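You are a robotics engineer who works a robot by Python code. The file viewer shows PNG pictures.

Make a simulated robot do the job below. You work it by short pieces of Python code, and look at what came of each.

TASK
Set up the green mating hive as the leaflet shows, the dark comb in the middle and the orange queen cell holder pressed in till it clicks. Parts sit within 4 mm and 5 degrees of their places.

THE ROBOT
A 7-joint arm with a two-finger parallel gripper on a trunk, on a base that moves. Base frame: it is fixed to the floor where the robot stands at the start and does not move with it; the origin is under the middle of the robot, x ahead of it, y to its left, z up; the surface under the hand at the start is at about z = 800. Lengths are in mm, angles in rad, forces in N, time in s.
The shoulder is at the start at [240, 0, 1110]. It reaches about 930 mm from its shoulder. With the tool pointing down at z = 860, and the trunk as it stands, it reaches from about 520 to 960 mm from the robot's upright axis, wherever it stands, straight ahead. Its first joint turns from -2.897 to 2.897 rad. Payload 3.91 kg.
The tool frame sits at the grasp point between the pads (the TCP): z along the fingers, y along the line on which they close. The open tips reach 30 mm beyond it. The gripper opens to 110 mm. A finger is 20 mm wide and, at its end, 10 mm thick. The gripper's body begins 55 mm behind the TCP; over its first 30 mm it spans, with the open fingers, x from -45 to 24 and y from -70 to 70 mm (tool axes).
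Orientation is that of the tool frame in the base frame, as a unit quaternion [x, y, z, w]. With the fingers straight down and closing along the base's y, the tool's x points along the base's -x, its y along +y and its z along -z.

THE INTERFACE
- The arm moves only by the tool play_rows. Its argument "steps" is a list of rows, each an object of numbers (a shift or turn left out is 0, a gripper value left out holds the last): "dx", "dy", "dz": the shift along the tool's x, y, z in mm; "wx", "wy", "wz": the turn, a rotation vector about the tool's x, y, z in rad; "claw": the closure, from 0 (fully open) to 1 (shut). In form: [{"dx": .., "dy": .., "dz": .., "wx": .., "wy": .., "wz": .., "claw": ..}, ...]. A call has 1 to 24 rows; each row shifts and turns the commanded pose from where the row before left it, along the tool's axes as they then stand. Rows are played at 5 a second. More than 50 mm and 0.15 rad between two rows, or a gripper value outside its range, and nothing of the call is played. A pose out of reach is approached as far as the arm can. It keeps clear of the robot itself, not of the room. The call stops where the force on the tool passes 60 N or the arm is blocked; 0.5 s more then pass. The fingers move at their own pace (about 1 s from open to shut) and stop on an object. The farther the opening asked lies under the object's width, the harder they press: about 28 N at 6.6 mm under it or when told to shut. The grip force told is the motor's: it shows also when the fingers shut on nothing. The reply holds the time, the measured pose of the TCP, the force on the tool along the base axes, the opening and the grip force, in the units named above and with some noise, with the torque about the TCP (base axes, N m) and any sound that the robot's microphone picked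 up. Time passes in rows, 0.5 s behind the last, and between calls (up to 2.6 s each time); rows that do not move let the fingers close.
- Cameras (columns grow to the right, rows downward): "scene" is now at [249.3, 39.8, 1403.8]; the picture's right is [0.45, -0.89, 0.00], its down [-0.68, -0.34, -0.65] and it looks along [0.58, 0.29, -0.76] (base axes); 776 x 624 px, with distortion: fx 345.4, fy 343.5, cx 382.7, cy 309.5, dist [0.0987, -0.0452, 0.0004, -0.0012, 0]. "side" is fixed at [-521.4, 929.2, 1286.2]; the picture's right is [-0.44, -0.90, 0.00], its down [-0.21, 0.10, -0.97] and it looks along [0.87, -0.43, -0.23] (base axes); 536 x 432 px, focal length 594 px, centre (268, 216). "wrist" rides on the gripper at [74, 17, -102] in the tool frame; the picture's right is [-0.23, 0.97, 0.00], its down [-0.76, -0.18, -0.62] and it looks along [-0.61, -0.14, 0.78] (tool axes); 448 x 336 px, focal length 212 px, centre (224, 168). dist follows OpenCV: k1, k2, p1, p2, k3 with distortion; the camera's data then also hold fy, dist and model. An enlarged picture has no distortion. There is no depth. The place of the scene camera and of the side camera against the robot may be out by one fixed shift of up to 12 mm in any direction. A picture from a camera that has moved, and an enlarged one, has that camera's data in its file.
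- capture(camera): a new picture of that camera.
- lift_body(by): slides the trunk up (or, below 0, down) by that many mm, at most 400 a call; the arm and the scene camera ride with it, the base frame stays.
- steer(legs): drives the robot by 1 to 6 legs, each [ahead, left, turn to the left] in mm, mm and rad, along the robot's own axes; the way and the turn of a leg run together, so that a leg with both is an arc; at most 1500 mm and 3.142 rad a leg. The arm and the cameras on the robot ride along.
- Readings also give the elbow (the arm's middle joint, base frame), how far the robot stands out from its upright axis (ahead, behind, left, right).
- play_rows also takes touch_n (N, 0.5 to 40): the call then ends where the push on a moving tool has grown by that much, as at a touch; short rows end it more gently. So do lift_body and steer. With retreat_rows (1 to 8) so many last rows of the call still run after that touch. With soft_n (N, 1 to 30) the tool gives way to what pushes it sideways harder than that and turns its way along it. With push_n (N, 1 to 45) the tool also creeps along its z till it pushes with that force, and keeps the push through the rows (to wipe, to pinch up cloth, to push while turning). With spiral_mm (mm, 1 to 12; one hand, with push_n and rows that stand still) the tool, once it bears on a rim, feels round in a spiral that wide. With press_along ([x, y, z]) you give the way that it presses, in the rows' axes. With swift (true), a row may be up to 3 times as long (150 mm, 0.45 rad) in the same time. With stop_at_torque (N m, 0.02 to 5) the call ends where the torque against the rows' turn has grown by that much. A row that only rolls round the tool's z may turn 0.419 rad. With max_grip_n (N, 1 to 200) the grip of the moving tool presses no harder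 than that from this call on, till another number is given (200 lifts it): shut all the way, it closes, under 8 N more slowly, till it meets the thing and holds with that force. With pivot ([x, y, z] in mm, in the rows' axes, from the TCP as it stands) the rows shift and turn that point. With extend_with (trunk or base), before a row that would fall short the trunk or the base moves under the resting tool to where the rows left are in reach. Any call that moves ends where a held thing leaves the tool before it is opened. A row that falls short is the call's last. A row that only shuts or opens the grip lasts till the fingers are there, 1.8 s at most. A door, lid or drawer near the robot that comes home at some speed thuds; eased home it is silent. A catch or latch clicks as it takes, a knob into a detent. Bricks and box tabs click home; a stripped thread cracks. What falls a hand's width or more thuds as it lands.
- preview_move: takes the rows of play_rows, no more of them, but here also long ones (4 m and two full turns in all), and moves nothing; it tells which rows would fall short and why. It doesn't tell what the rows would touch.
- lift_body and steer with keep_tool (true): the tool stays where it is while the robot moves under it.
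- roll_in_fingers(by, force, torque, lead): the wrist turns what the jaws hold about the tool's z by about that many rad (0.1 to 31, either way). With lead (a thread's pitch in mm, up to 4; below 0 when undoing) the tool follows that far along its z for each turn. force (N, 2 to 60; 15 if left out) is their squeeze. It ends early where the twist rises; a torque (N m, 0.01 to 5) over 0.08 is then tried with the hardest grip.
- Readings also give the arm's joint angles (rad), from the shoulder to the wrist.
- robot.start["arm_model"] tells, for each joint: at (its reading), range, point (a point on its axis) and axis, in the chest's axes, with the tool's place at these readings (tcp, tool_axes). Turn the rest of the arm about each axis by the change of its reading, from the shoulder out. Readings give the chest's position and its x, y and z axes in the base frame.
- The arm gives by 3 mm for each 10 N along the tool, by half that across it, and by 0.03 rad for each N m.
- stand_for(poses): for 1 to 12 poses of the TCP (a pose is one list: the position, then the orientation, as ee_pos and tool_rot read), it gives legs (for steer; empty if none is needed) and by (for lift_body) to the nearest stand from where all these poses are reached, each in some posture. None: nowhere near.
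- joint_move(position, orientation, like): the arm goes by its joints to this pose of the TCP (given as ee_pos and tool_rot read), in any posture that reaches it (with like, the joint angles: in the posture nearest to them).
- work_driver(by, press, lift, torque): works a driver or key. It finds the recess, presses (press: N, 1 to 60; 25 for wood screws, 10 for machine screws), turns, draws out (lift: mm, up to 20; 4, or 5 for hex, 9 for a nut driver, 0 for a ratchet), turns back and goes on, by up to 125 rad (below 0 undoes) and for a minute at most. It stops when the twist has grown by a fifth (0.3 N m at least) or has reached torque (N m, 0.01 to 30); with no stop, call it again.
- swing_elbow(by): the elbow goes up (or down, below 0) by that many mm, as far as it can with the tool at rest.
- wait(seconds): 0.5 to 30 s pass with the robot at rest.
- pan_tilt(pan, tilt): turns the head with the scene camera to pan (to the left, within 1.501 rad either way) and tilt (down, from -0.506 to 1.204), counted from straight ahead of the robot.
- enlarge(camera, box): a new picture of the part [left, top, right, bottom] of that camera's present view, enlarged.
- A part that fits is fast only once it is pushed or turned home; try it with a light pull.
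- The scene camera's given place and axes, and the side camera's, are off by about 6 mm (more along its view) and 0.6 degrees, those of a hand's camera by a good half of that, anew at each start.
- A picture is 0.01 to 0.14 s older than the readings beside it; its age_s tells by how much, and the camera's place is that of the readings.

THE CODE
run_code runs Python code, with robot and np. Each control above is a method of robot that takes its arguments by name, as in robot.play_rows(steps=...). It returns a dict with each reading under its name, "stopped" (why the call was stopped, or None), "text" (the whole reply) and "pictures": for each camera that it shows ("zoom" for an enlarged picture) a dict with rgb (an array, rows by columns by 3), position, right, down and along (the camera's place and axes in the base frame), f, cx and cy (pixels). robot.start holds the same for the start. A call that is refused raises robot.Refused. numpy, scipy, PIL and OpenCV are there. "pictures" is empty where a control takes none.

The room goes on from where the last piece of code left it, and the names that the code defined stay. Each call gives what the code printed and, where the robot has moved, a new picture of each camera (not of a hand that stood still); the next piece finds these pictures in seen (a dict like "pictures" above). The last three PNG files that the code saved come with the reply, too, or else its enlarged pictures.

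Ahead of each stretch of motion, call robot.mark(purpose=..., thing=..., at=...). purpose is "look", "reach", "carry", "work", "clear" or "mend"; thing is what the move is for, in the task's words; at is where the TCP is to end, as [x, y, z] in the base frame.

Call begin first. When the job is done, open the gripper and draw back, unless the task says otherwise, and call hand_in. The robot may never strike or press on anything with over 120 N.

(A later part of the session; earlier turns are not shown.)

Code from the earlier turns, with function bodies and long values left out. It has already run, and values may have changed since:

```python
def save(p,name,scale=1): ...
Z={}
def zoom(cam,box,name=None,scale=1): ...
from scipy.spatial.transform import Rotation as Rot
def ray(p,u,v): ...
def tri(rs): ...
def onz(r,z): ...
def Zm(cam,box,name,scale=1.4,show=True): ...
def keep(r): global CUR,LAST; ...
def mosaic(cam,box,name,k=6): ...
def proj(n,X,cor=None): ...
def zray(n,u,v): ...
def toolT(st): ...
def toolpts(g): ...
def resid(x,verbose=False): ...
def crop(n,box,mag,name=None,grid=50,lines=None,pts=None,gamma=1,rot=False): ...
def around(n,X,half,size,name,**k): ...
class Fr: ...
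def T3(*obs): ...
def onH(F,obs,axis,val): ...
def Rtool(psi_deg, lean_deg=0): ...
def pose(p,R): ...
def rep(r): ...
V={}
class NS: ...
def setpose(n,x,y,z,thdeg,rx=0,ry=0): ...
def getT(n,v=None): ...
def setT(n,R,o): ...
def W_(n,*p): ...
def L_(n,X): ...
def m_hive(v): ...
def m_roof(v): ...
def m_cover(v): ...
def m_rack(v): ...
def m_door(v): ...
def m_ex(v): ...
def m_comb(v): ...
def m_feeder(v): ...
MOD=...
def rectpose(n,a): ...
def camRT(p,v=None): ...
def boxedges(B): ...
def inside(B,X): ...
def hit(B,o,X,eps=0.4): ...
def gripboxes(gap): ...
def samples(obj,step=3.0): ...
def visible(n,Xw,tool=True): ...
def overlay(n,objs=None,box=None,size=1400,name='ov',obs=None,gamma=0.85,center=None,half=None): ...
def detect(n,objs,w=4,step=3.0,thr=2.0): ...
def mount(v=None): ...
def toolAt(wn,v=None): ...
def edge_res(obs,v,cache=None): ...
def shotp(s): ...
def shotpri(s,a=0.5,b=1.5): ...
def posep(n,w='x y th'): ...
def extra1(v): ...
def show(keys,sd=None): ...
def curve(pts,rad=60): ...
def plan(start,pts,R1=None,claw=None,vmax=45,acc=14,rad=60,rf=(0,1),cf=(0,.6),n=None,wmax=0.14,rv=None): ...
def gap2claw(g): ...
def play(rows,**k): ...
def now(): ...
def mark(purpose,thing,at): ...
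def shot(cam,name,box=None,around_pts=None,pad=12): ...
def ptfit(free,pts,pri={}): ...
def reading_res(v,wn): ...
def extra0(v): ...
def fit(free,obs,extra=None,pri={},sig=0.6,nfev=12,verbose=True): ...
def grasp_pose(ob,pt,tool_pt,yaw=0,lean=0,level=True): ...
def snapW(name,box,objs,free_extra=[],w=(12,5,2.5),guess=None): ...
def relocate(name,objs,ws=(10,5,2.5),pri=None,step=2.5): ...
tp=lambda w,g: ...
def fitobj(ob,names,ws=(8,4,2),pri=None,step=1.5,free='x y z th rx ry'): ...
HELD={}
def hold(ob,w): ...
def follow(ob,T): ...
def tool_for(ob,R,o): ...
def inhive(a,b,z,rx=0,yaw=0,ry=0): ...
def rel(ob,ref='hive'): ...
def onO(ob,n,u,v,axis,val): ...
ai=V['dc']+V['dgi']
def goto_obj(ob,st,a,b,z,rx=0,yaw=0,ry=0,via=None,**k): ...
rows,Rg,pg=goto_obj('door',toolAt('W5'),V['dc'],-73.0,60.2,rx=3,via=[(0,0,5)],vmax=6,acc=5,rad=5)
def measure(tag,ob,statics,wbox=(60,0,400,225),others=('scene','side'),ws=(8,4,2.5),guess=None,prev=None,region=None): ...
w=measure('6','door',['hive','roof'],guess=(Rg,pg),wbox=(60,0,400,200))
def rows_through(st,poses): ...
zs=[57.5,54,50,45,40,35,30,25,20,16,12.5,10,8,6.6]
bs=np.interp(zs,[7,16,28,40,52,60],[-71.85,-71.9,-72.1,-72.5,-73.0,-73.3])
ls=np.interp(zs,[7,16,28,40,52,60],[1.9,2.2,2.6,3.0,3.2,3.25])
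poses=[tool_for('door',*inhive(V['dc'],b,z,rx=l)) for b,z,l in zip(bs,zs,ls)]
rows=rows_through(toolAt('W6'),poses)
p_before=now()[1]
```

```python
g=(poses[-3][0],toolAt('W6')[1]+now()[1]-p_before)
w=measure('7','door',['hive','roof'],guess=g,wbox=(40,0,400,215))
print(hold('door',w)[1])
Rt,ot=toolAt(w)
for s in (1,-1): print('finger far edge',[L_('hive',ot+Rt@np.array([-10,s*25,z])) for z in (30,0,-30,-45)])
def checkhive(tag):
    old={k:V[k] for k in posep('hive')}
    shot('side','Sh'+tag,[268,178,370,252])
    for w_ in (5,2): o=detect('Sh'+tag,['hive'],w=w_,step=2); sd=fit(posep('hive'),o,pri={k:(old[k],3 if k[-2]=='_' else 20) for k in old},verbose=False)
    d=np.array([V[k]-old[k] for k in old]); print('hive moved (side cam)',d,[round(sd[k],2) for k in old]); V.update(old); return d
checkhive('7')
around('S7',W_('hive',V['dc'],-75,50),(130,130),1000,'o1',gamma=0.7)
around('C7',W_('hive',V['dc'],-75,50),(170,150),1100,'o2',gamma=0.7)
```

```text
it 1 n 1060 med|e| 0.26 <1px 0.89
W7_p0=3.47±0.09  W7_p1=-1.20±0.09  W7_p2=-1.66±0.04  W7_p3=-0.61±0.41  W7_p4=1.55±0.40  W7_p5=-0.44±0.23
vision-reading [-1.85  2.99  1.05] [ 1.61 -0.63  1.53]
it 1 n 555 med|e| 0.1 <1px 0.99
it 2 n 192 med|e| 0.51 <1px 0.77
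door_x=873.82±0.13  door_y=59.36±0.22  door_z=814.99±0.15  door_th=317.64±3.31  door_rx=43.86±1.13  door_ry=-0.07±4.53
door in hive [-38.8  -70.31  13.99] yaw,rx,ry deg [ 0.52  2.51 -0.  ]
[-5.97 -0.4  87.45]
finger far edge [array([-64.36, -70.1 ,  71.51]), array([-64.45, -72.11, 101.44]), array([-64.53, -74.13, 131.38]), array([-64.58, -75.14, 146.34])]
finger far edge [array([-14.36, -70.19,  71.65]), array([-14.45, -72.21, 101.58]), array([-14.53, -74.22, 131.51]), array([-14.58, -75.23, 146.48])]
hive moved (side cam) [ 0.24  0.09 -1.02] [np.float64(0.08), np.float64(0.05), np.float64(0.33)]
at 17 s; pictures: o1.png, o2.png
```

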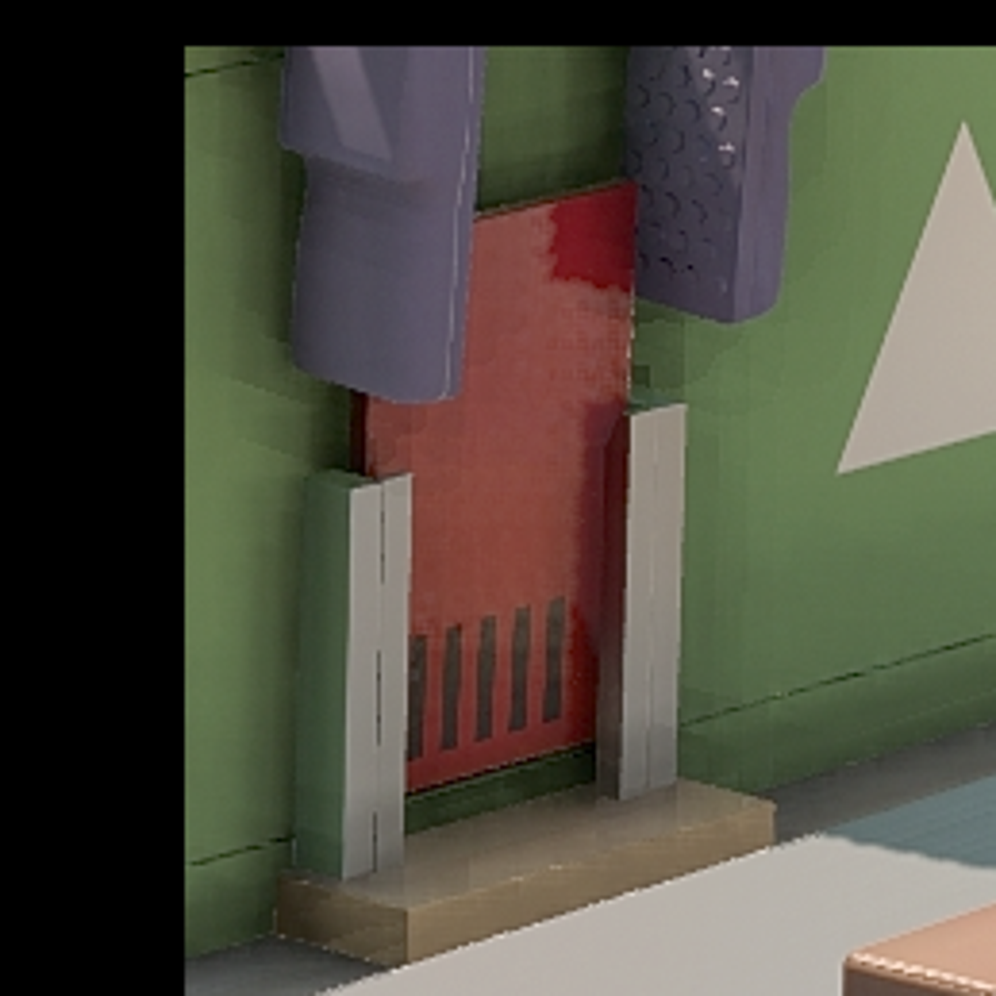

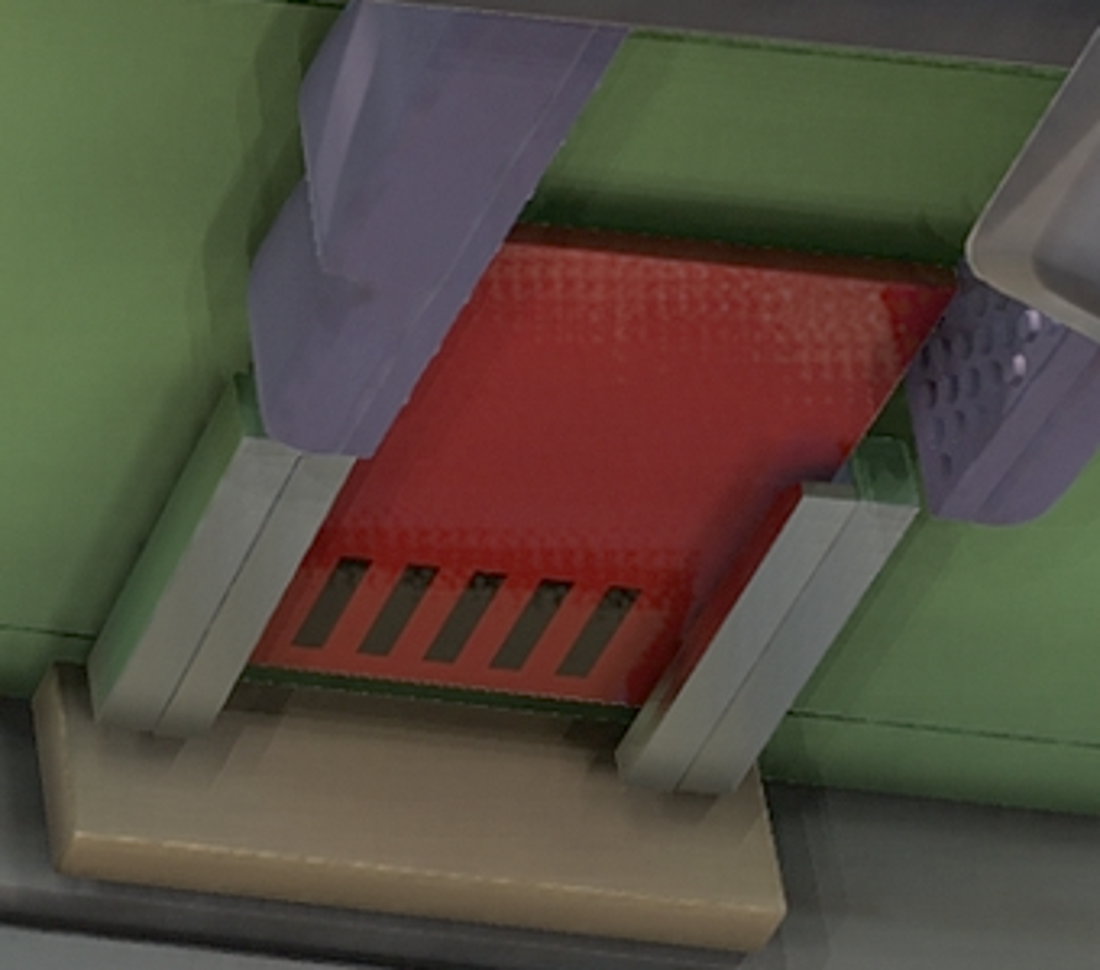

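```python
Rh=getT('hive')[0]; st=toolAt('W7')
rows=rows_through(st,[(st[0],st[1]+Rh@np.array(d)) for d in ([0,-.3,-1.5],[0,-.4,-4],[0,-.4,-6.2])])
r=play(rows,touch_n=4)
mark('clear','red door slide',st[1]+Rh@np.array([0,-30,45]))
st=(st[0],st[1]+Rh@np.array([0,-.4,-6.2]))
rows,Pp=plan(st,[st[1]+Rh@np.array([0,-9,14]),st[1]+Rh@np.array([-8,-32,50])],vmax=25,acc=9,rad=10)
r=play([{'claw':gap2claw(60)}]+rows)
shot('side','S8',[300,200,360,252]); shot('scene','C8',[490,300,590,370])
fit(shotp('C8'),detect('C8',['hive'],w=4),pri=shotpri('C8',1,.7))
setT('door',*inhive(V['dc'],-72.4,7.1)); fitobj('door',['S8','C8']); rel('door'); HELD.pop('door')
around('S8',W_('hive',V['dc'],-75,45),(120,120),800,'o1',gamma=0.7)
```

```text
stop: stopped in row 3: the force on the tool changed by as much as was asked; the commanded pose now lies on the row's line, as far along as the tool got | pos [864.3, 54.7, 896.0] rot [-0.153, 0.988, 0.003, 0.033] F [1.0, -0.1, -1.1] T [0.03, -0.04, -0.01] gap 49.5 gf 8.6
    {'clock': 18.1, 'joint angles': [1.07, 1.531, -1.552, 1.888, -1.639, 1.546, -2.632], 'elbow': [581.0, -187.7, 1087.6], "joints allow a turn about the tool's z of": [5.76, -0.349], 'trunk travel left (down, up)': [-618.0, 64.0], 'robot x, y, heading': [135.4, 110.1, 0.003], 'chest position': [275.5, 111.3, 1102.9], 'stopped in row 3': "the force on the tool changed by as much as was asked; the commanded pose now lies on the row's line, as far along as the tool got"}
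stop: None | pos [830.9, 50.8, 944.4] rot [-0.153, 0.988, 0.003, 0.033] F [-0.1, 1.2, -1.5] T [0.02, 0.02, -0.03] gap 60.3 gf 0.0
    {'clock': 20.0, 'joint angles': [1.138, 1.593, -1.464, 1.997, -1.545, 1.604, -2.59], 'elbow': [555.8, -199.6, 1117.7], "joints allow a turn about the tool's z of": [5.585, -0.349], 'trunk travel left (down, up)': [-618.0, 64.0], 'robot x, y, heading': [135.5, 110.1, 0.003], 'chest position': [275.5, 111.3, 1102.9]}
it 1 n 714 med|e| 0.17 <1px 0.97
it 1 n 198 med|e| 0.23 <1px 0.99
door_x=872.01±0.22  door_y=59.91±0.32  door_z=808.88±0.13  door_th=307.29±3.74  door_rx=4.92±2.22  door_ry=-2.48±5.83
door in hive [-39.87 -71.86   7.87] yaw,rx,ry deg [-0.07  0.28 -0.14]
at 20 s; pictures: scene, wrist, side, o1.png
```

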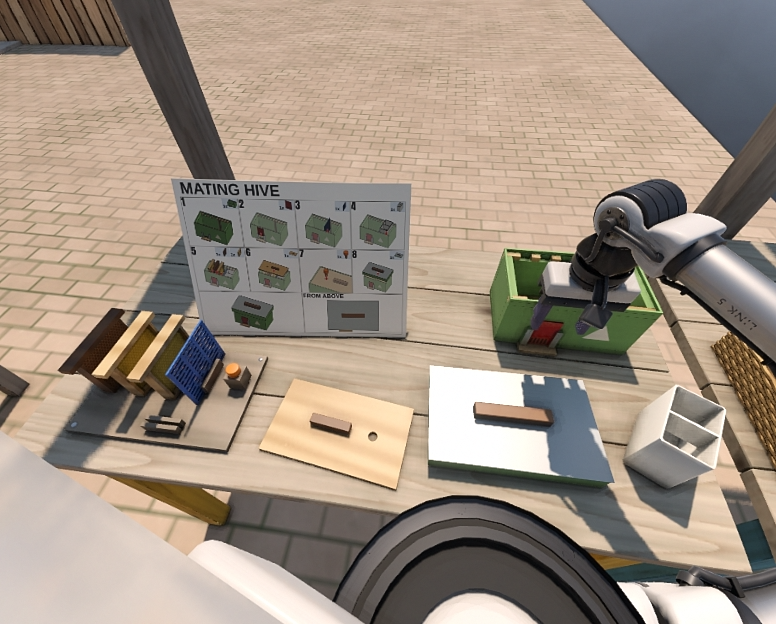

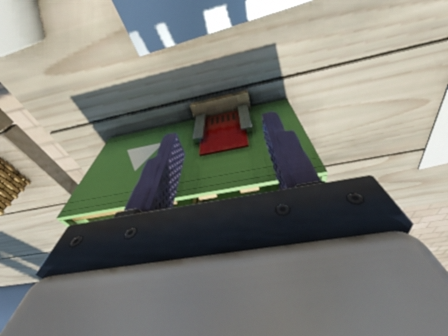

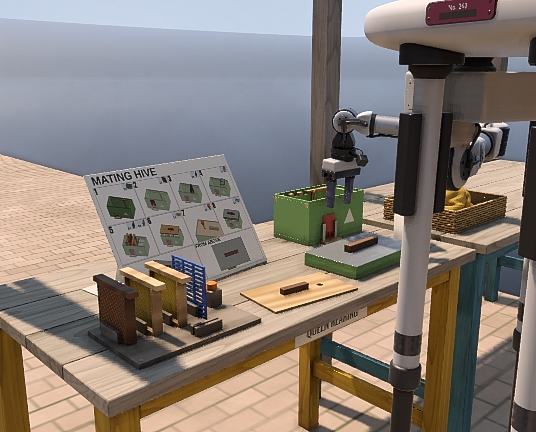

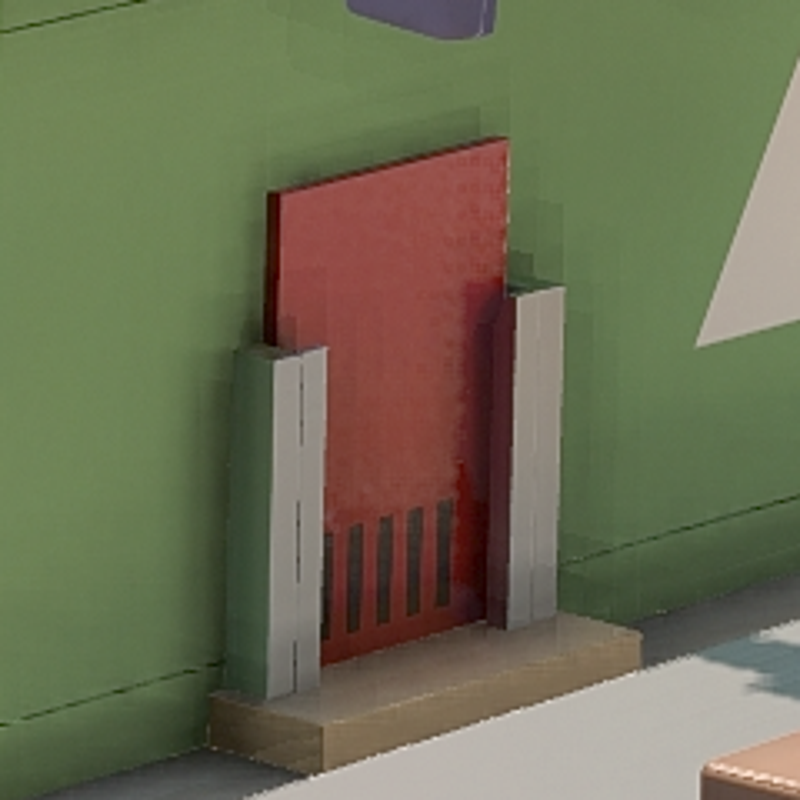

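```python
EY=[0.0055]
def delta(p): return np.array([-1.8+(p[1]-55)*0.0047,2.8-(p[1]-55)*0.0077,0.3])
def visnow():
    R,p=now(); return R,p+delta(p)
def fly(st,pts,R1,**k):
    p0=st[1]; Rz=Rot.from_euler('z',-EY[0]).as_matrix()
    q=[p0+Rz@(np.array(p,float)-p0-(delta(p)-delta(p0))) for p in pts]
    return plan(st,q,R1,**k)
def after(st,Rg,pg):
    R,p=visnow(); d=pg-st[1]; e=p-pg; n_=np.array([-d[1],d[0],0])/np.hypot(d[0],d[1])
    print('arrived - target',e,'rot',Rot.from_matrix(R@Rg.T).as_rotvec()*1000,'implied yaw err mrad',round(e@n_/np.hypot(d[0],d[1])*1000,1))
Rg,pg=grasp_pose('ex',(0,0,10),(0,0,V['eH']-10+12))
print(pg, L_('rack',pg))
pre=pg+[0,0,45]
st=visnow()
rows,Pp=fly(st,[st[1]+[-55,35,70],pre+[0,0,45],pre],Rg,claw=gap2claw(26),rad=[(70,120),(120,44)],rf=(.1,.7),vmax=48,acc=13)
print(len(rows)); print(np.c_[L_('rack',Pp),L_('hive',Pp)]); print(robot.preview_move(steps=rows)['text'])
mark('reach','blue queen excluder',pg)
r=play(rows); after(st,Rg,pre)
w=measure('9',None,['rack','ex','dark','l1','l2','cover'],wbox=(0,0,448,215),ws=(14,7,3),guess=visnow())
print('tool-pre',(toolAt(w)[1]-pre)@getT('rack')[0])
overlay(w,name='o1',size=1500)
```

```text
[534.91 585.61 929.89] [190.08 118.78 128.89]
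18
[[ 782.2   235.09  149.11  -50.85 -117.89  149.11]
 [ 771.76  226.51  163.52  -61.3  -126.45  163.52]
 [ 750.65  213.59  183.79  -82.43 -139.34  183.79]
 [ 712.78  199.51  201.94 -120.31 -153.37  201.94]
 [ 669.47  189.07  211.34 -163.64 -163.75  211.34]
 [ 624.66  181.45  214.68 -208.47 -171.31  214.68]
 [ 579.48  175.21  215.17 -253.65 -177.49  215.17]
 [ 534.31  169.    215.59 -298.83 -183.63  215.59]
 [ 489.13  162.79  216.02 -344.02 -189.78  216.02]
 [ 443.95  156.58  216.44 -389.2  -195.93  216.44]
 [ 398.78  150.37  216.87 -434.39 -202.08  216.87]
 [ 353.6   144.16  217.3  -479.57 -208.23  217.3 ]
 [ 308.43  137.95  217.72 -524.76 -214.38  217.72]
 [ 263.28  131.74  216.59 -569.91 -220.52  216.59]
 [ 221.07  125.94  209.74 -612.13 -226.27  209.74]
 [ 194.02  122.22  195.91 -639.18 -229.95  195.91]
 [ 185.22  121.01  180.04 -647.98 -231.15  180.04]
 [ 184.76  120.94  173.89 -648.44 -231.21  173.89]]
every row is in reach
stop: None | pos [535.9, 589.5, 976.4] rot [-0.152, 0.988, 0.0, 0.0] F [-0.4, 0.4, 0.4] T [0.02, -0.01, 0.03] gap 27.9 gf 0.0
    {'clock': 24.8, 'joint angles': [-0.347, 1.859, -1.609, 1.768, -1.292, 1.48, -1.351], 'elbow': [688.1, 262.3, 1203.6], "joints allow a turn about the tool's z of": [4.363, -1.571], 'trunk travel left (down, up)': [-625.0, 57.0], 'robot x, y, heading': [135.5, 110.1, 0.003], 'chest position': [275.5, 111.3, 1102.9]}
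arrived - target [1.7  2.57 1.81] rot [ 0.    0.   -1.28] implied yaw err mrad -4.5
it 1 n 1123 med|e| 0.43 <1px 0.78
W9_p0=-0.01±0.05  W9_p1=0.23±0.08  W9_p2=-0.36±0.04  W9_p3=-2.74±0.33  W9_p4=0.26±0.16  W9_p5=3.22±0.12
vision-reading [ 1.82 -2.05 -0.5 ] [-1.55 -1.35 -1.13]
tool-pre [-0.91  3.24  1.01]
at 25 s; pictures: scene, wrist, side, o1.png
```

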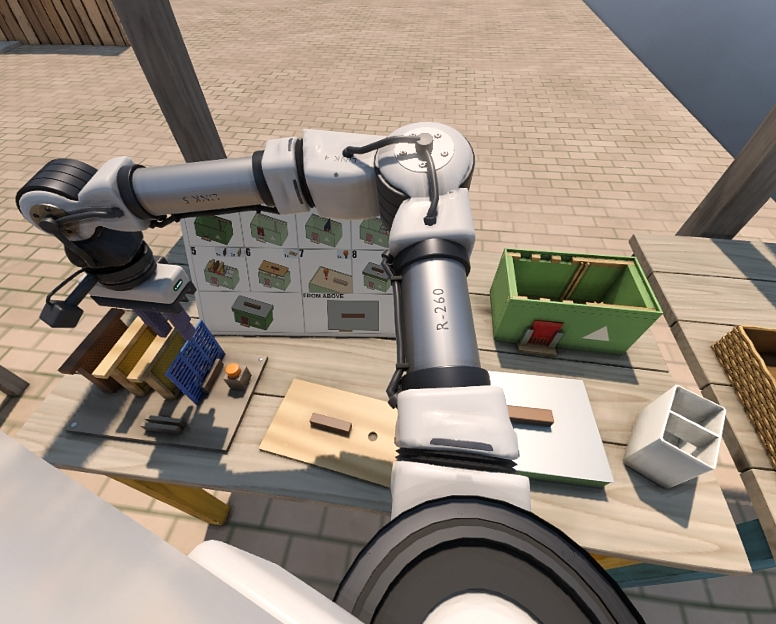

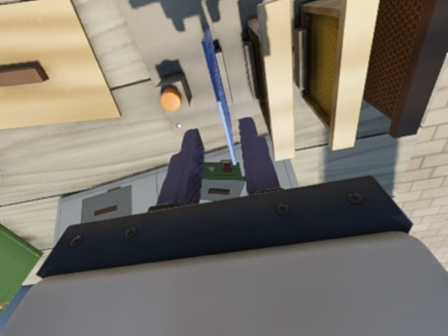

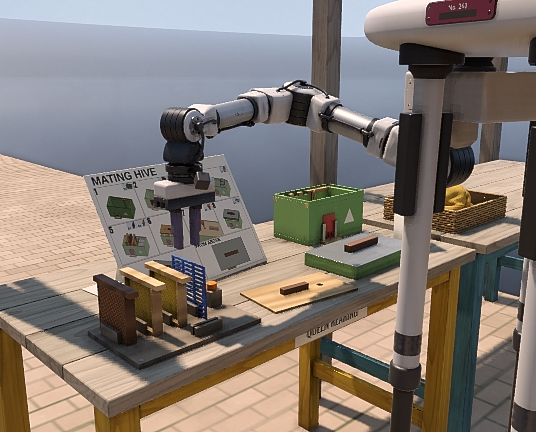

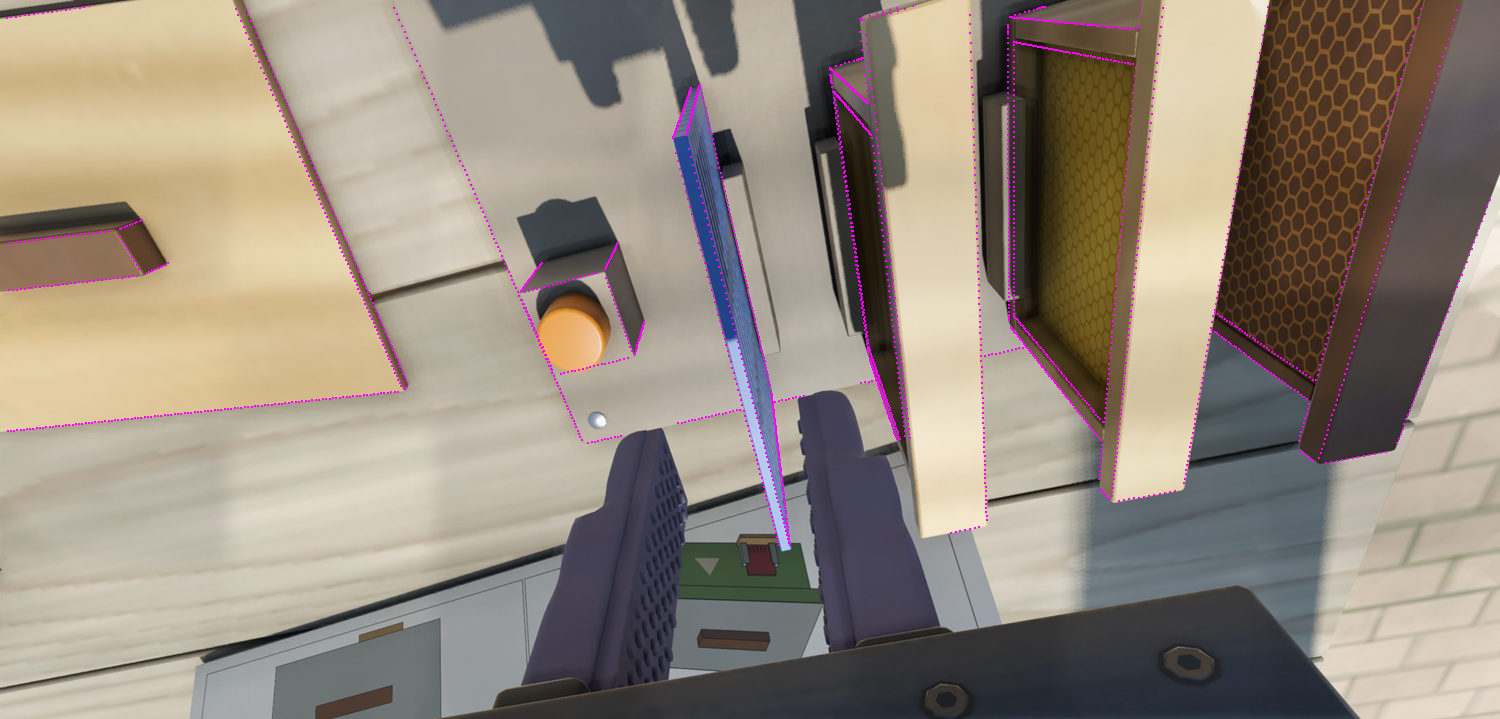

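```python
EY[0]=0.002
fitobj('ex',['W9'],ws=(4,2),free='x y th ry',pri={'ex_x':(V['ex_x'],.4),'ex_y':(V['ex_y'],.4),'ex_th':(V['ex_th'],3),'ex_ry':(V['ex_ry'],4)})
Rg,pg=grasp_pose('ex',(0,0,14),(0,0,V['eH']-14+12))
st=toolAt('W9')
rows,Pp=plan(st,[pg+[0,0,22],pg],Rg,vmax=18,acc=9,rad=20,rf=(0,.7))
r=play(rows+[{'claw':1.0}],max_grip_n=20)
w=measure('10',None,['rack','dark','l1','l2','cover'],wbox=(0,0,448,215),ws=(10,6,3),guess=(Rg,pg))
print('tool-plan',(toolAt(w)[1]-pg)@getT('rack')[0])
Rt,ot=toolAt(w); b0=W_('ex',0,0,0); b0=b0-Rt[:,1]*((b0-ot)@Rt[:,1])
Rex=Rt@np.array([[0,-1,0],[-1,0,0],[0,0,-1.]]); setT('ex',Rex,b0)
shot('side','S10',[160,235,225,330])
fitobj('ex',['W10','S10'],ws=(5,3,2)); print(hold('ex',w))
overlay(w,name='o1',size=1500); overlay('S10',name='o2',size=600)
```

```text
it 1 n 346 med|e| 0.36 <1px 0.94
ex_x=535.00±0.10  ex_y=585.32±0.04  ex_th=306.04±0.69  ex_ry=-24.23±0.62
stop: None | pos [534.4, 586.8, 928.6] rot [-0.153, 0.988, 0.001, -0.003] F [-0.7, 1.0, 0.0] T [-0.01, 0.0, 0.0] gap 2.2 gf 16.9
    {'clock': 27.7, 'joint angles': [-0.351, 1.801, -1.677, 1.803, -1.365, 1.414, -1.325], 'elbow': [693.6, 267.1, 1181.2], "joints allow a turn about the tool's z of": [4.363, -1.571], 'trunk travel left (down, up)': [-618.0, 64.0], 'robot x, y, heading': [135.5, 110.1, 0.003], 'chest position': [275.5, 111.3, 1102.9]}
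it 1 n 817 med|e| 0.39 <1px 0.76
W10_p0=-0.32±0.04  W10_p1=-0.04±0.04  W10_p2=0.63±0.02  W10_p3=0.12±0.21  W10_p4=-1.51±0.15  W10_p5=-1.18±0.11
vision-reading [ 0.72 -1.69  0.51] [-0.32 -1.67 -1.61]
tool-plan [ 0.57  0.06 -0.78]
it 1 n 424 med|e| 0.42 <1px 0.88
ex_x=534.65±0.12  ex_y=585.24±0.05  ex_z=810.91±0.09  ex_th=303.47±0.99  ex_rx=-2.21±1.44  ex_ry=2.55±0.59
(array([[ 0., -1.,  0.],
       [-1., -0., -0.],
       [ 0., -0., -1.]]), array([ -0.08,   0.02, 118.21]))
at 28 s; pictures: scene, wrist, side, o1.png, o2.png
```

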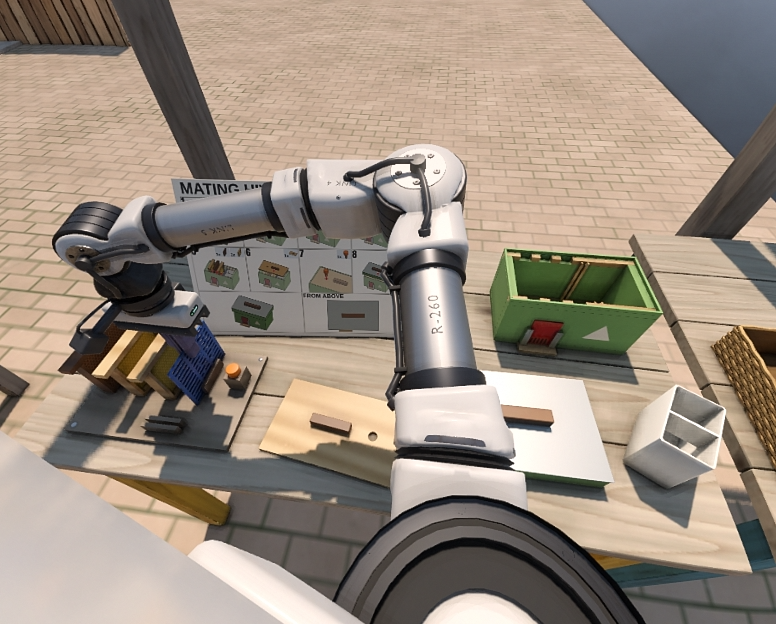

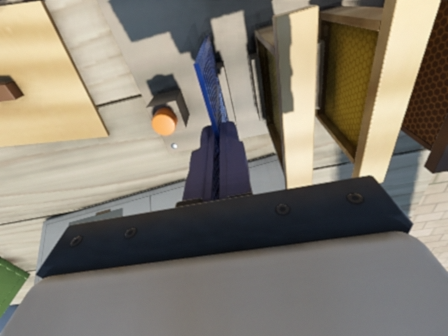

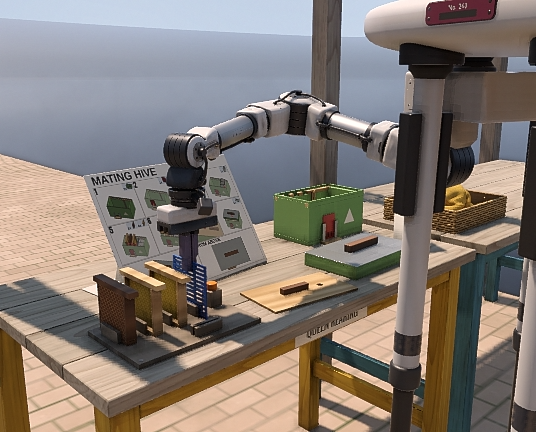

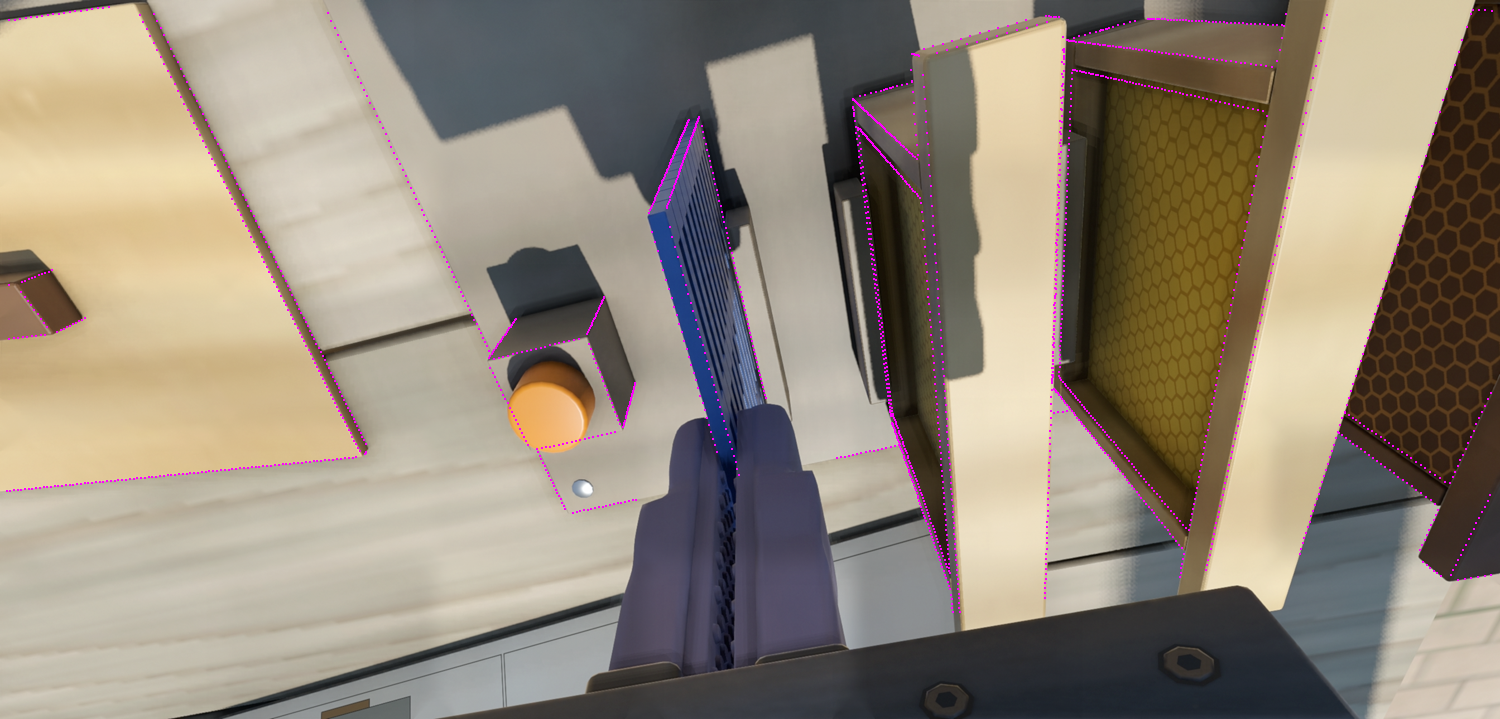

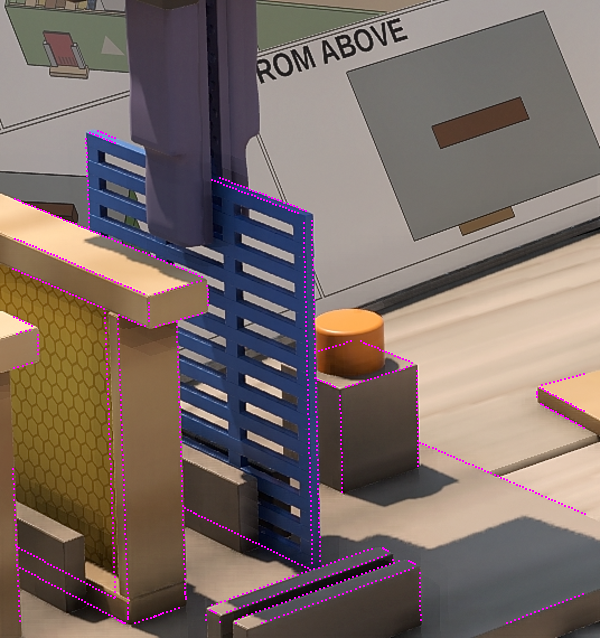

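```python
st=toolAt('W10')
Rg,pg=tool_for('ex',*inhive(V['gc'],0,128.5))
top=pg[2]+32
mid=W_('rack',600,175,0); mid[2]=top
rows,Pp=fly(st,[st[1]+[0,0,top-st[1][2]-10],mid,pg+[0,0,32],pg],Rg,rad=[(85,110),(150,150),(90,31)],rf=(.25,.8),vmax=48,acc=12)
print(len(rows)); print(np.c_[L_('rack',Pp),L_('hive',Pp)]); pv=robot.preview_move(steps=rows)['text']; print(pv)
```

```text
22
[[ 190.62  118.84  135.16 -642.59 -233.32  135.16]
 [ 190.62  118.84  153.96 -642.59 -233.32  153.96]
 [ 190.63  118.84  184.5  -642.57 -233.32  184.5 ]
 [ 199.49  120.05  225.45 -633.71 -232.13  225.45]
 [ 232.49  124.53  257.44 -600.71 -227.69  257.44]
 [ 277.18  130.61  269.79 -556.01 -221.67  269.79]
 [ 323.68  136.94  271.93 -509.5  -215.41  271.93]
 [ 370.24  143.27  273.06 -462.93 -209.14  273.06]
 [ 416.8   149.6   274.19 -416.37 -202.87  274.19]
 [ 463.34  156.    275.31 -369.81 -196.54  275.31]
 [ 509.53  164.56  276.33 -323.61 -188.04  276.33]
 [ 554.99  176.41  277.17 -278.14 -176.25  277.17]
 [ 599.45  191.61  277.83 -233.66 -161.11  277.83]
 [ 642.65  210.07  278.31 -190.43 -142.71  278.31]
 [ 684.39  231.64  278.6  -148.66 -121.2   278.6 ]
 [ 724.46  256.19  278.71 -108.56  -96.7   278.71]
 [ 763.51  282.34  278.71  -69.47  -70.61  278.71]
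 [ 802.55  308.51  278.6   -30.4   -44.5   278.6 ]
 [ 836.55  331.3   275.11    3.63  -21.75  275.11]
 [ 859.55  346.73  265.85   26.66   -6.35  265.85]
 [ 868.55  352.76  252.53   35.66   -0.33  252.53]
 [ 869.06  353.11  246.71   36.18    0.01  246.71]]
every row is in reach
at 28 s; pictures: scene, wrist, side
```

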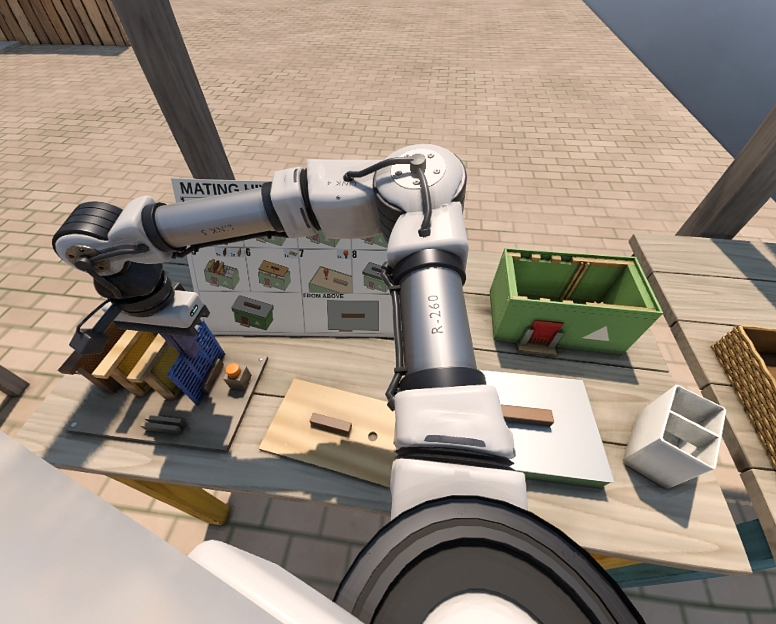

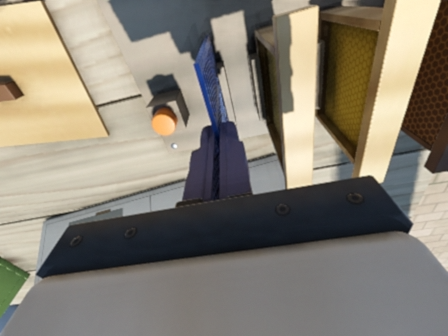

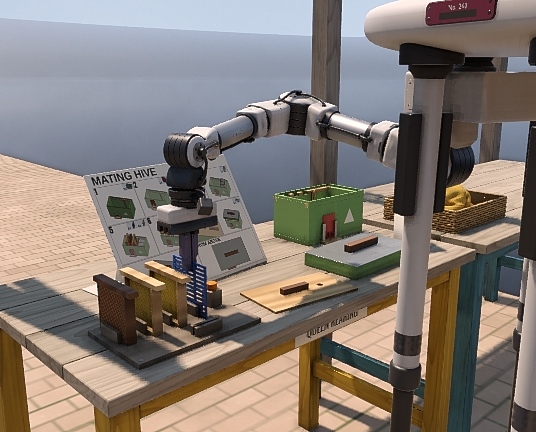

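```python
mark('carry','blue queen excluder',pg-[0,0,116])
r=play(rows); after(st,Rg,pg)
w=measure('11','ex',['hive'],wbox=(40,0,400,215),ws=(14,7,3),guess=visnow(),region=[W_('hive',a,b,z) for a in (-60,100) for b in (-70,70) for z in (60,128)])
print(hold('ex',w)); print('tool-plan',(toolAt(w)[1]-pg)@getT('hive')[0])
overlay(w,name='o1',size=1400); overlay('C11',name='o2',size=1000); overlay('S11',name='o3',size=800)
```

```text
stop: None | pos [963.6, 13.9, 1048.0] rot [-0.158, 0.987, -0.001, 0.003] F [-0.2, 0.5, -0.2] T [0.01, 0.01, 0.02] gap 2.2 gf 16.7
    {'clock': 32.5, 'joint angles': [0.841, 1.777, -1.449, 1.321, -1.401, 1.735, -2.955], 'elbow': [632.1, -129.1, 1188.0], "joints allow a turn about the tool's z of": [6.109, 0.0], 'trunk travel left (down, up)': [-625.0, 57.0], 'robot x, y, heading': [135.5, 110.2, 0.003], 'chest position': [275.0, 112.7, 1108.3]}
arrived - target [-0.45  2.49  0.59] rot [-0.   -7.92  6.68] implied yaw err mrad 1.6
it 1 n 1187 med|e| 0.32 <1px 0.86
W11_p0=3.33±0.12  W11_p1=-2.06±0.06  W11_p2=-1.45±0.05  W11_p3=0.12±0.25  W11_p4=1.40±0.39  W11_p5=0.42±0.29
vision-reading [-3.54  2.21 -1.19] [1.8 1.  1.5]
it 0 n 1063 med|e| 0.14 <1px 0.9
it 1 n 901 med|e| 0.37 <1px 0.93
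ex_x=960.91±0.10  ex_y=16.32±0.04  ex_z=928.79±0.07  ex_th=318.35±0.81  ex_rx=7.71±1.06  ex_ry=-0.95±0.51
ex in hive [ 28.65  -0.41 127.79] yaw,rx,ry deg [ 0.56  0.44 -0.05]
(array([[ 0., -1.,  0.],
       [-1., -0.,  0.],
       [-0., -0., -1.]]), array([ -0.25,   0.04, 118.02]))
tool-plan [-2.12 -1.42 -0.9 ]
at 33 s; pictures: scene, wrist, side, o1.png, o2.png, o3.png
```

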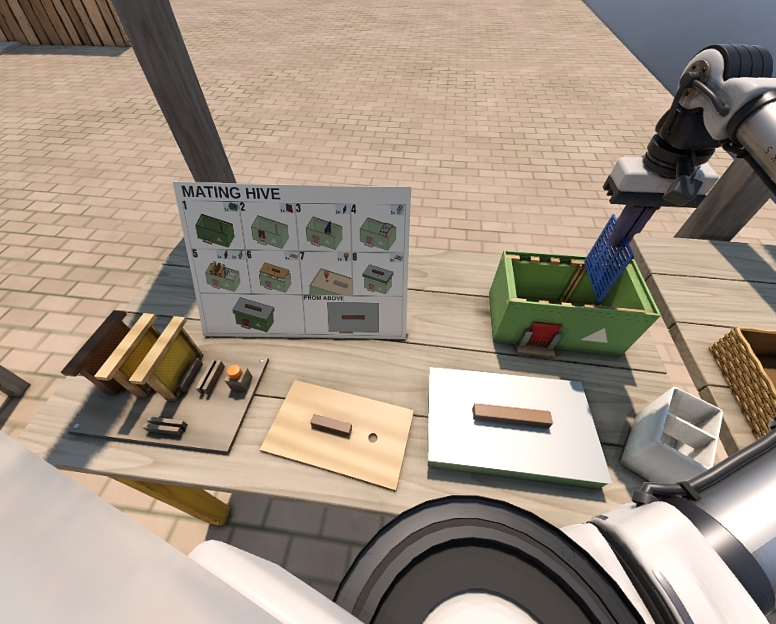

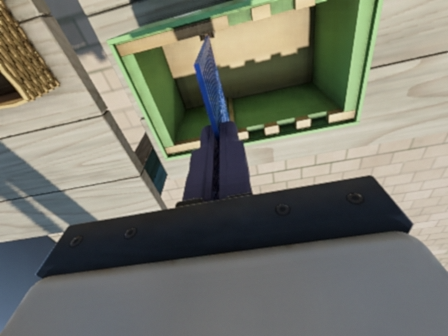

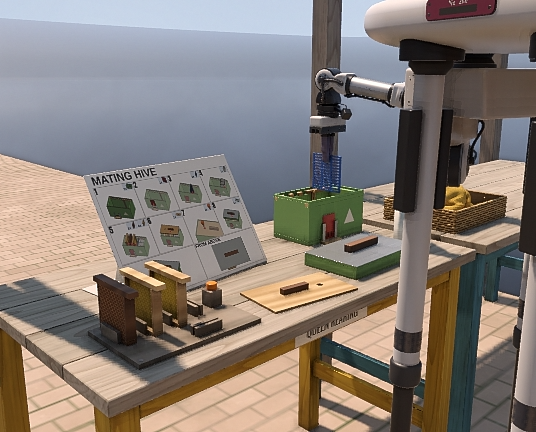

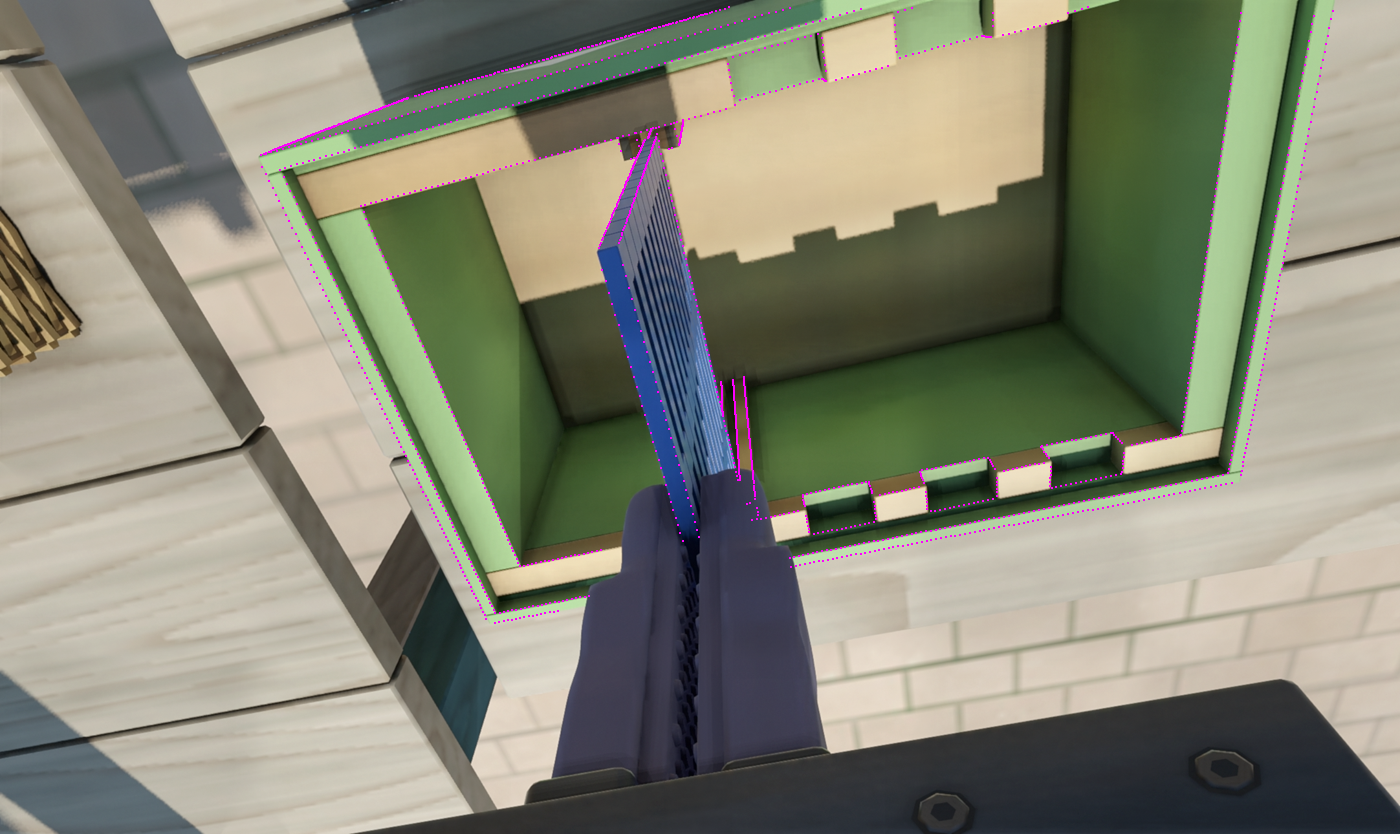

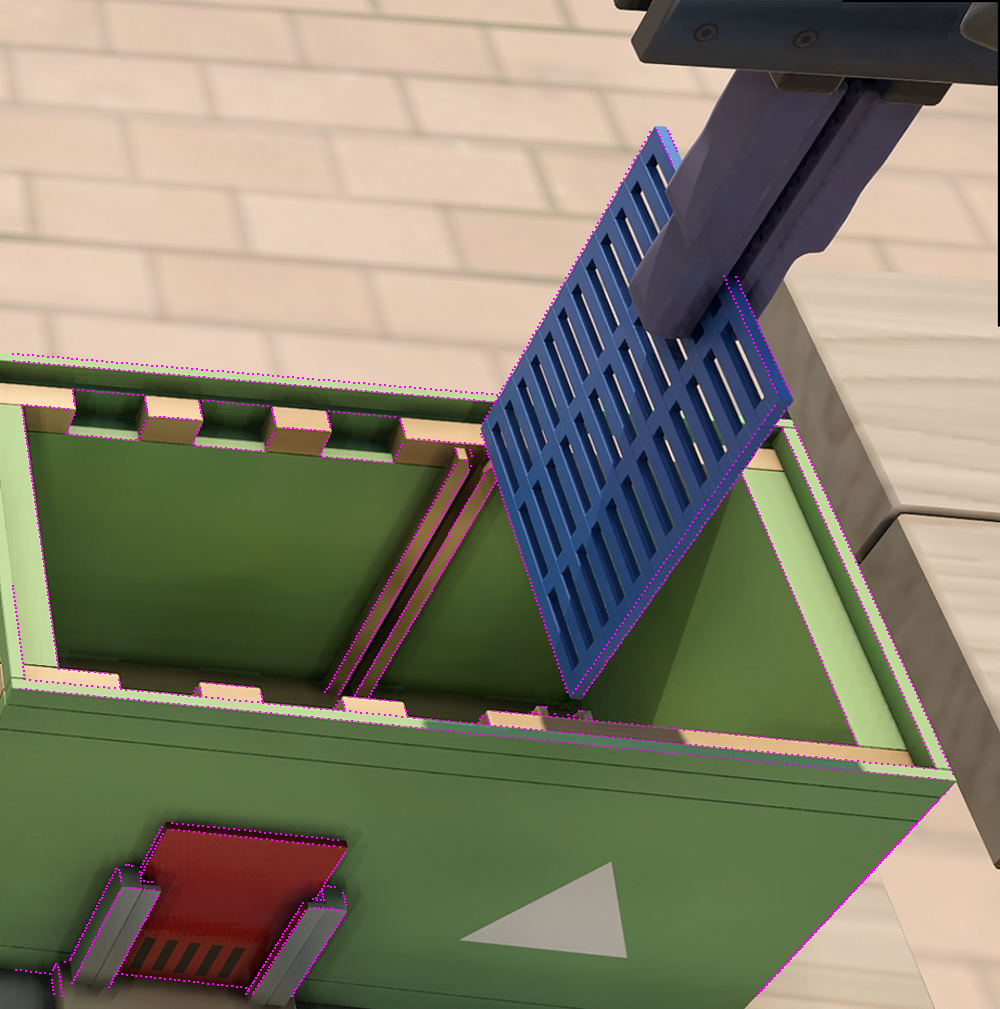

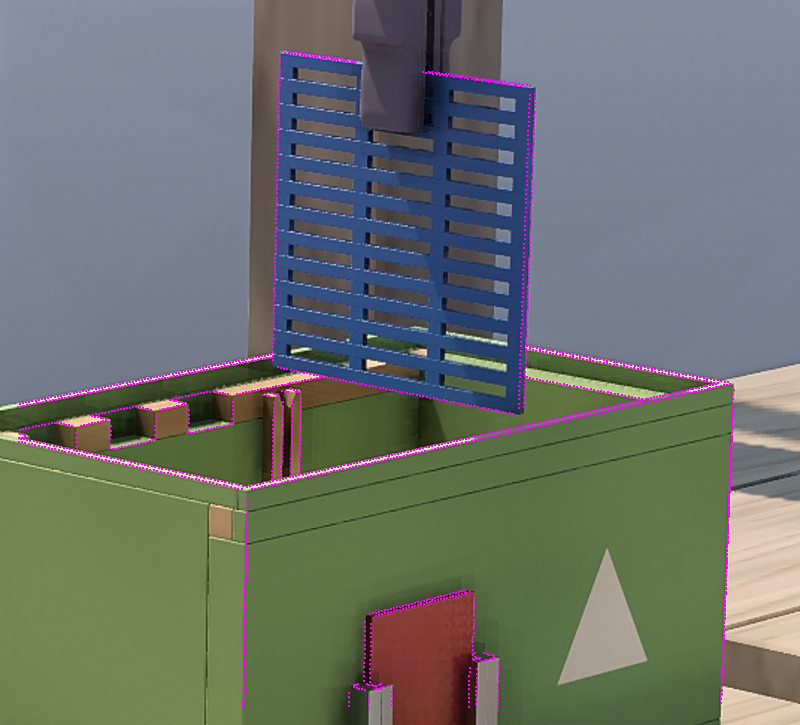

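```python
print('floor',onO('hive','o1',1060,320,1,V['hBi']),onO('hive','o1',1060,320,0,-V['hAi']),onO('hive','o1',566,428,0,V['hAi']))
zs=[126.3,124,121.5,118,113,105,95,85,75,65,55,45,35,26,20,16,13,11]
poses=[tool_for('ex',*inhive(V['gc'],0,z)) for z in zs]
st=toolAt('W11'); poses[0]=(Rot.from_rotvec(Rot.from_matrix(poses[0][0]@st[0].T).as_rotvec()*.7).as_matrix()@st[0],poses[0][1]*.7+.3*(st[1]-[0,0,1.5]))
rows=rows_through(st,poses); print(rows[:3]); pv=robot.preview_move(steps=rows)['text']; print(pv)
if 'every row' in pv:
    p_before=now()[1]
    r=play(rows,touch_n=4)
    print('moved',(now()[1]-p_before)@getT('hive')[0],'planned',(poses[-1][1]-st[1])@getT('hive')[0])
```

```text
floor [-104.21   54.66   11.64] [-104.08   54.52   12.01] [104.08  55.47   9.13]
[{'dx': -0.898, 'dy': -1.547, 'dz': 1.495, 'wx': -0.00066, 'wy': 0.0054, 'wz': 0.00683}, {'dx': -0.393, 'dy': -0.66, 'dz': 2.295, 'wx': -0.00028, 'wy': 0.00231, 'wz': 0.00293}, {'dx': -0.006, 'dy': -0.0, 'dz': 2.5, 'wx': 0.0, 'wy': 0.0, 'wz': 0.0}]
every row is in reach
stop: stopped in row 14: the force on the tool changed by as much as was asked; the commanded pose now lies on the row's line, as far along as the tool got | pos [965.8, 11.7, 961.1] rot [-0.154, 0.988, -0.002, -0.002] F [-0.5, -0.2, -0.8] T [0.01, 0.06, 0.01] gap 2.2 gf 17.5
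    {'clock': 37.3, 'joint angles': [0.853, 1.669, -1.538, 1.37, -1.484, 1.627, -2.932], 'elbow': [635.4, -135.7, 1145.7], "joints allow a turn about the tool's z of": [5.934, 0.0], 'trunk travel left (down, up)': [-624.0, 58.0], 'robot x, y, heading': [135.5, 110.2, 0.003], 'chest position': [275.0, 112.7, 1108.3], 'stopped in row 14': "the force on the tool changed by as much as was asked; the commanded pose now lies on the row's line, as far along as the tool got"}
moved [  2.76   1.43 -86.9 ] planned [   2.2     1.32 -116.78]
at 37 s; pictures: scene, wrist, side
```

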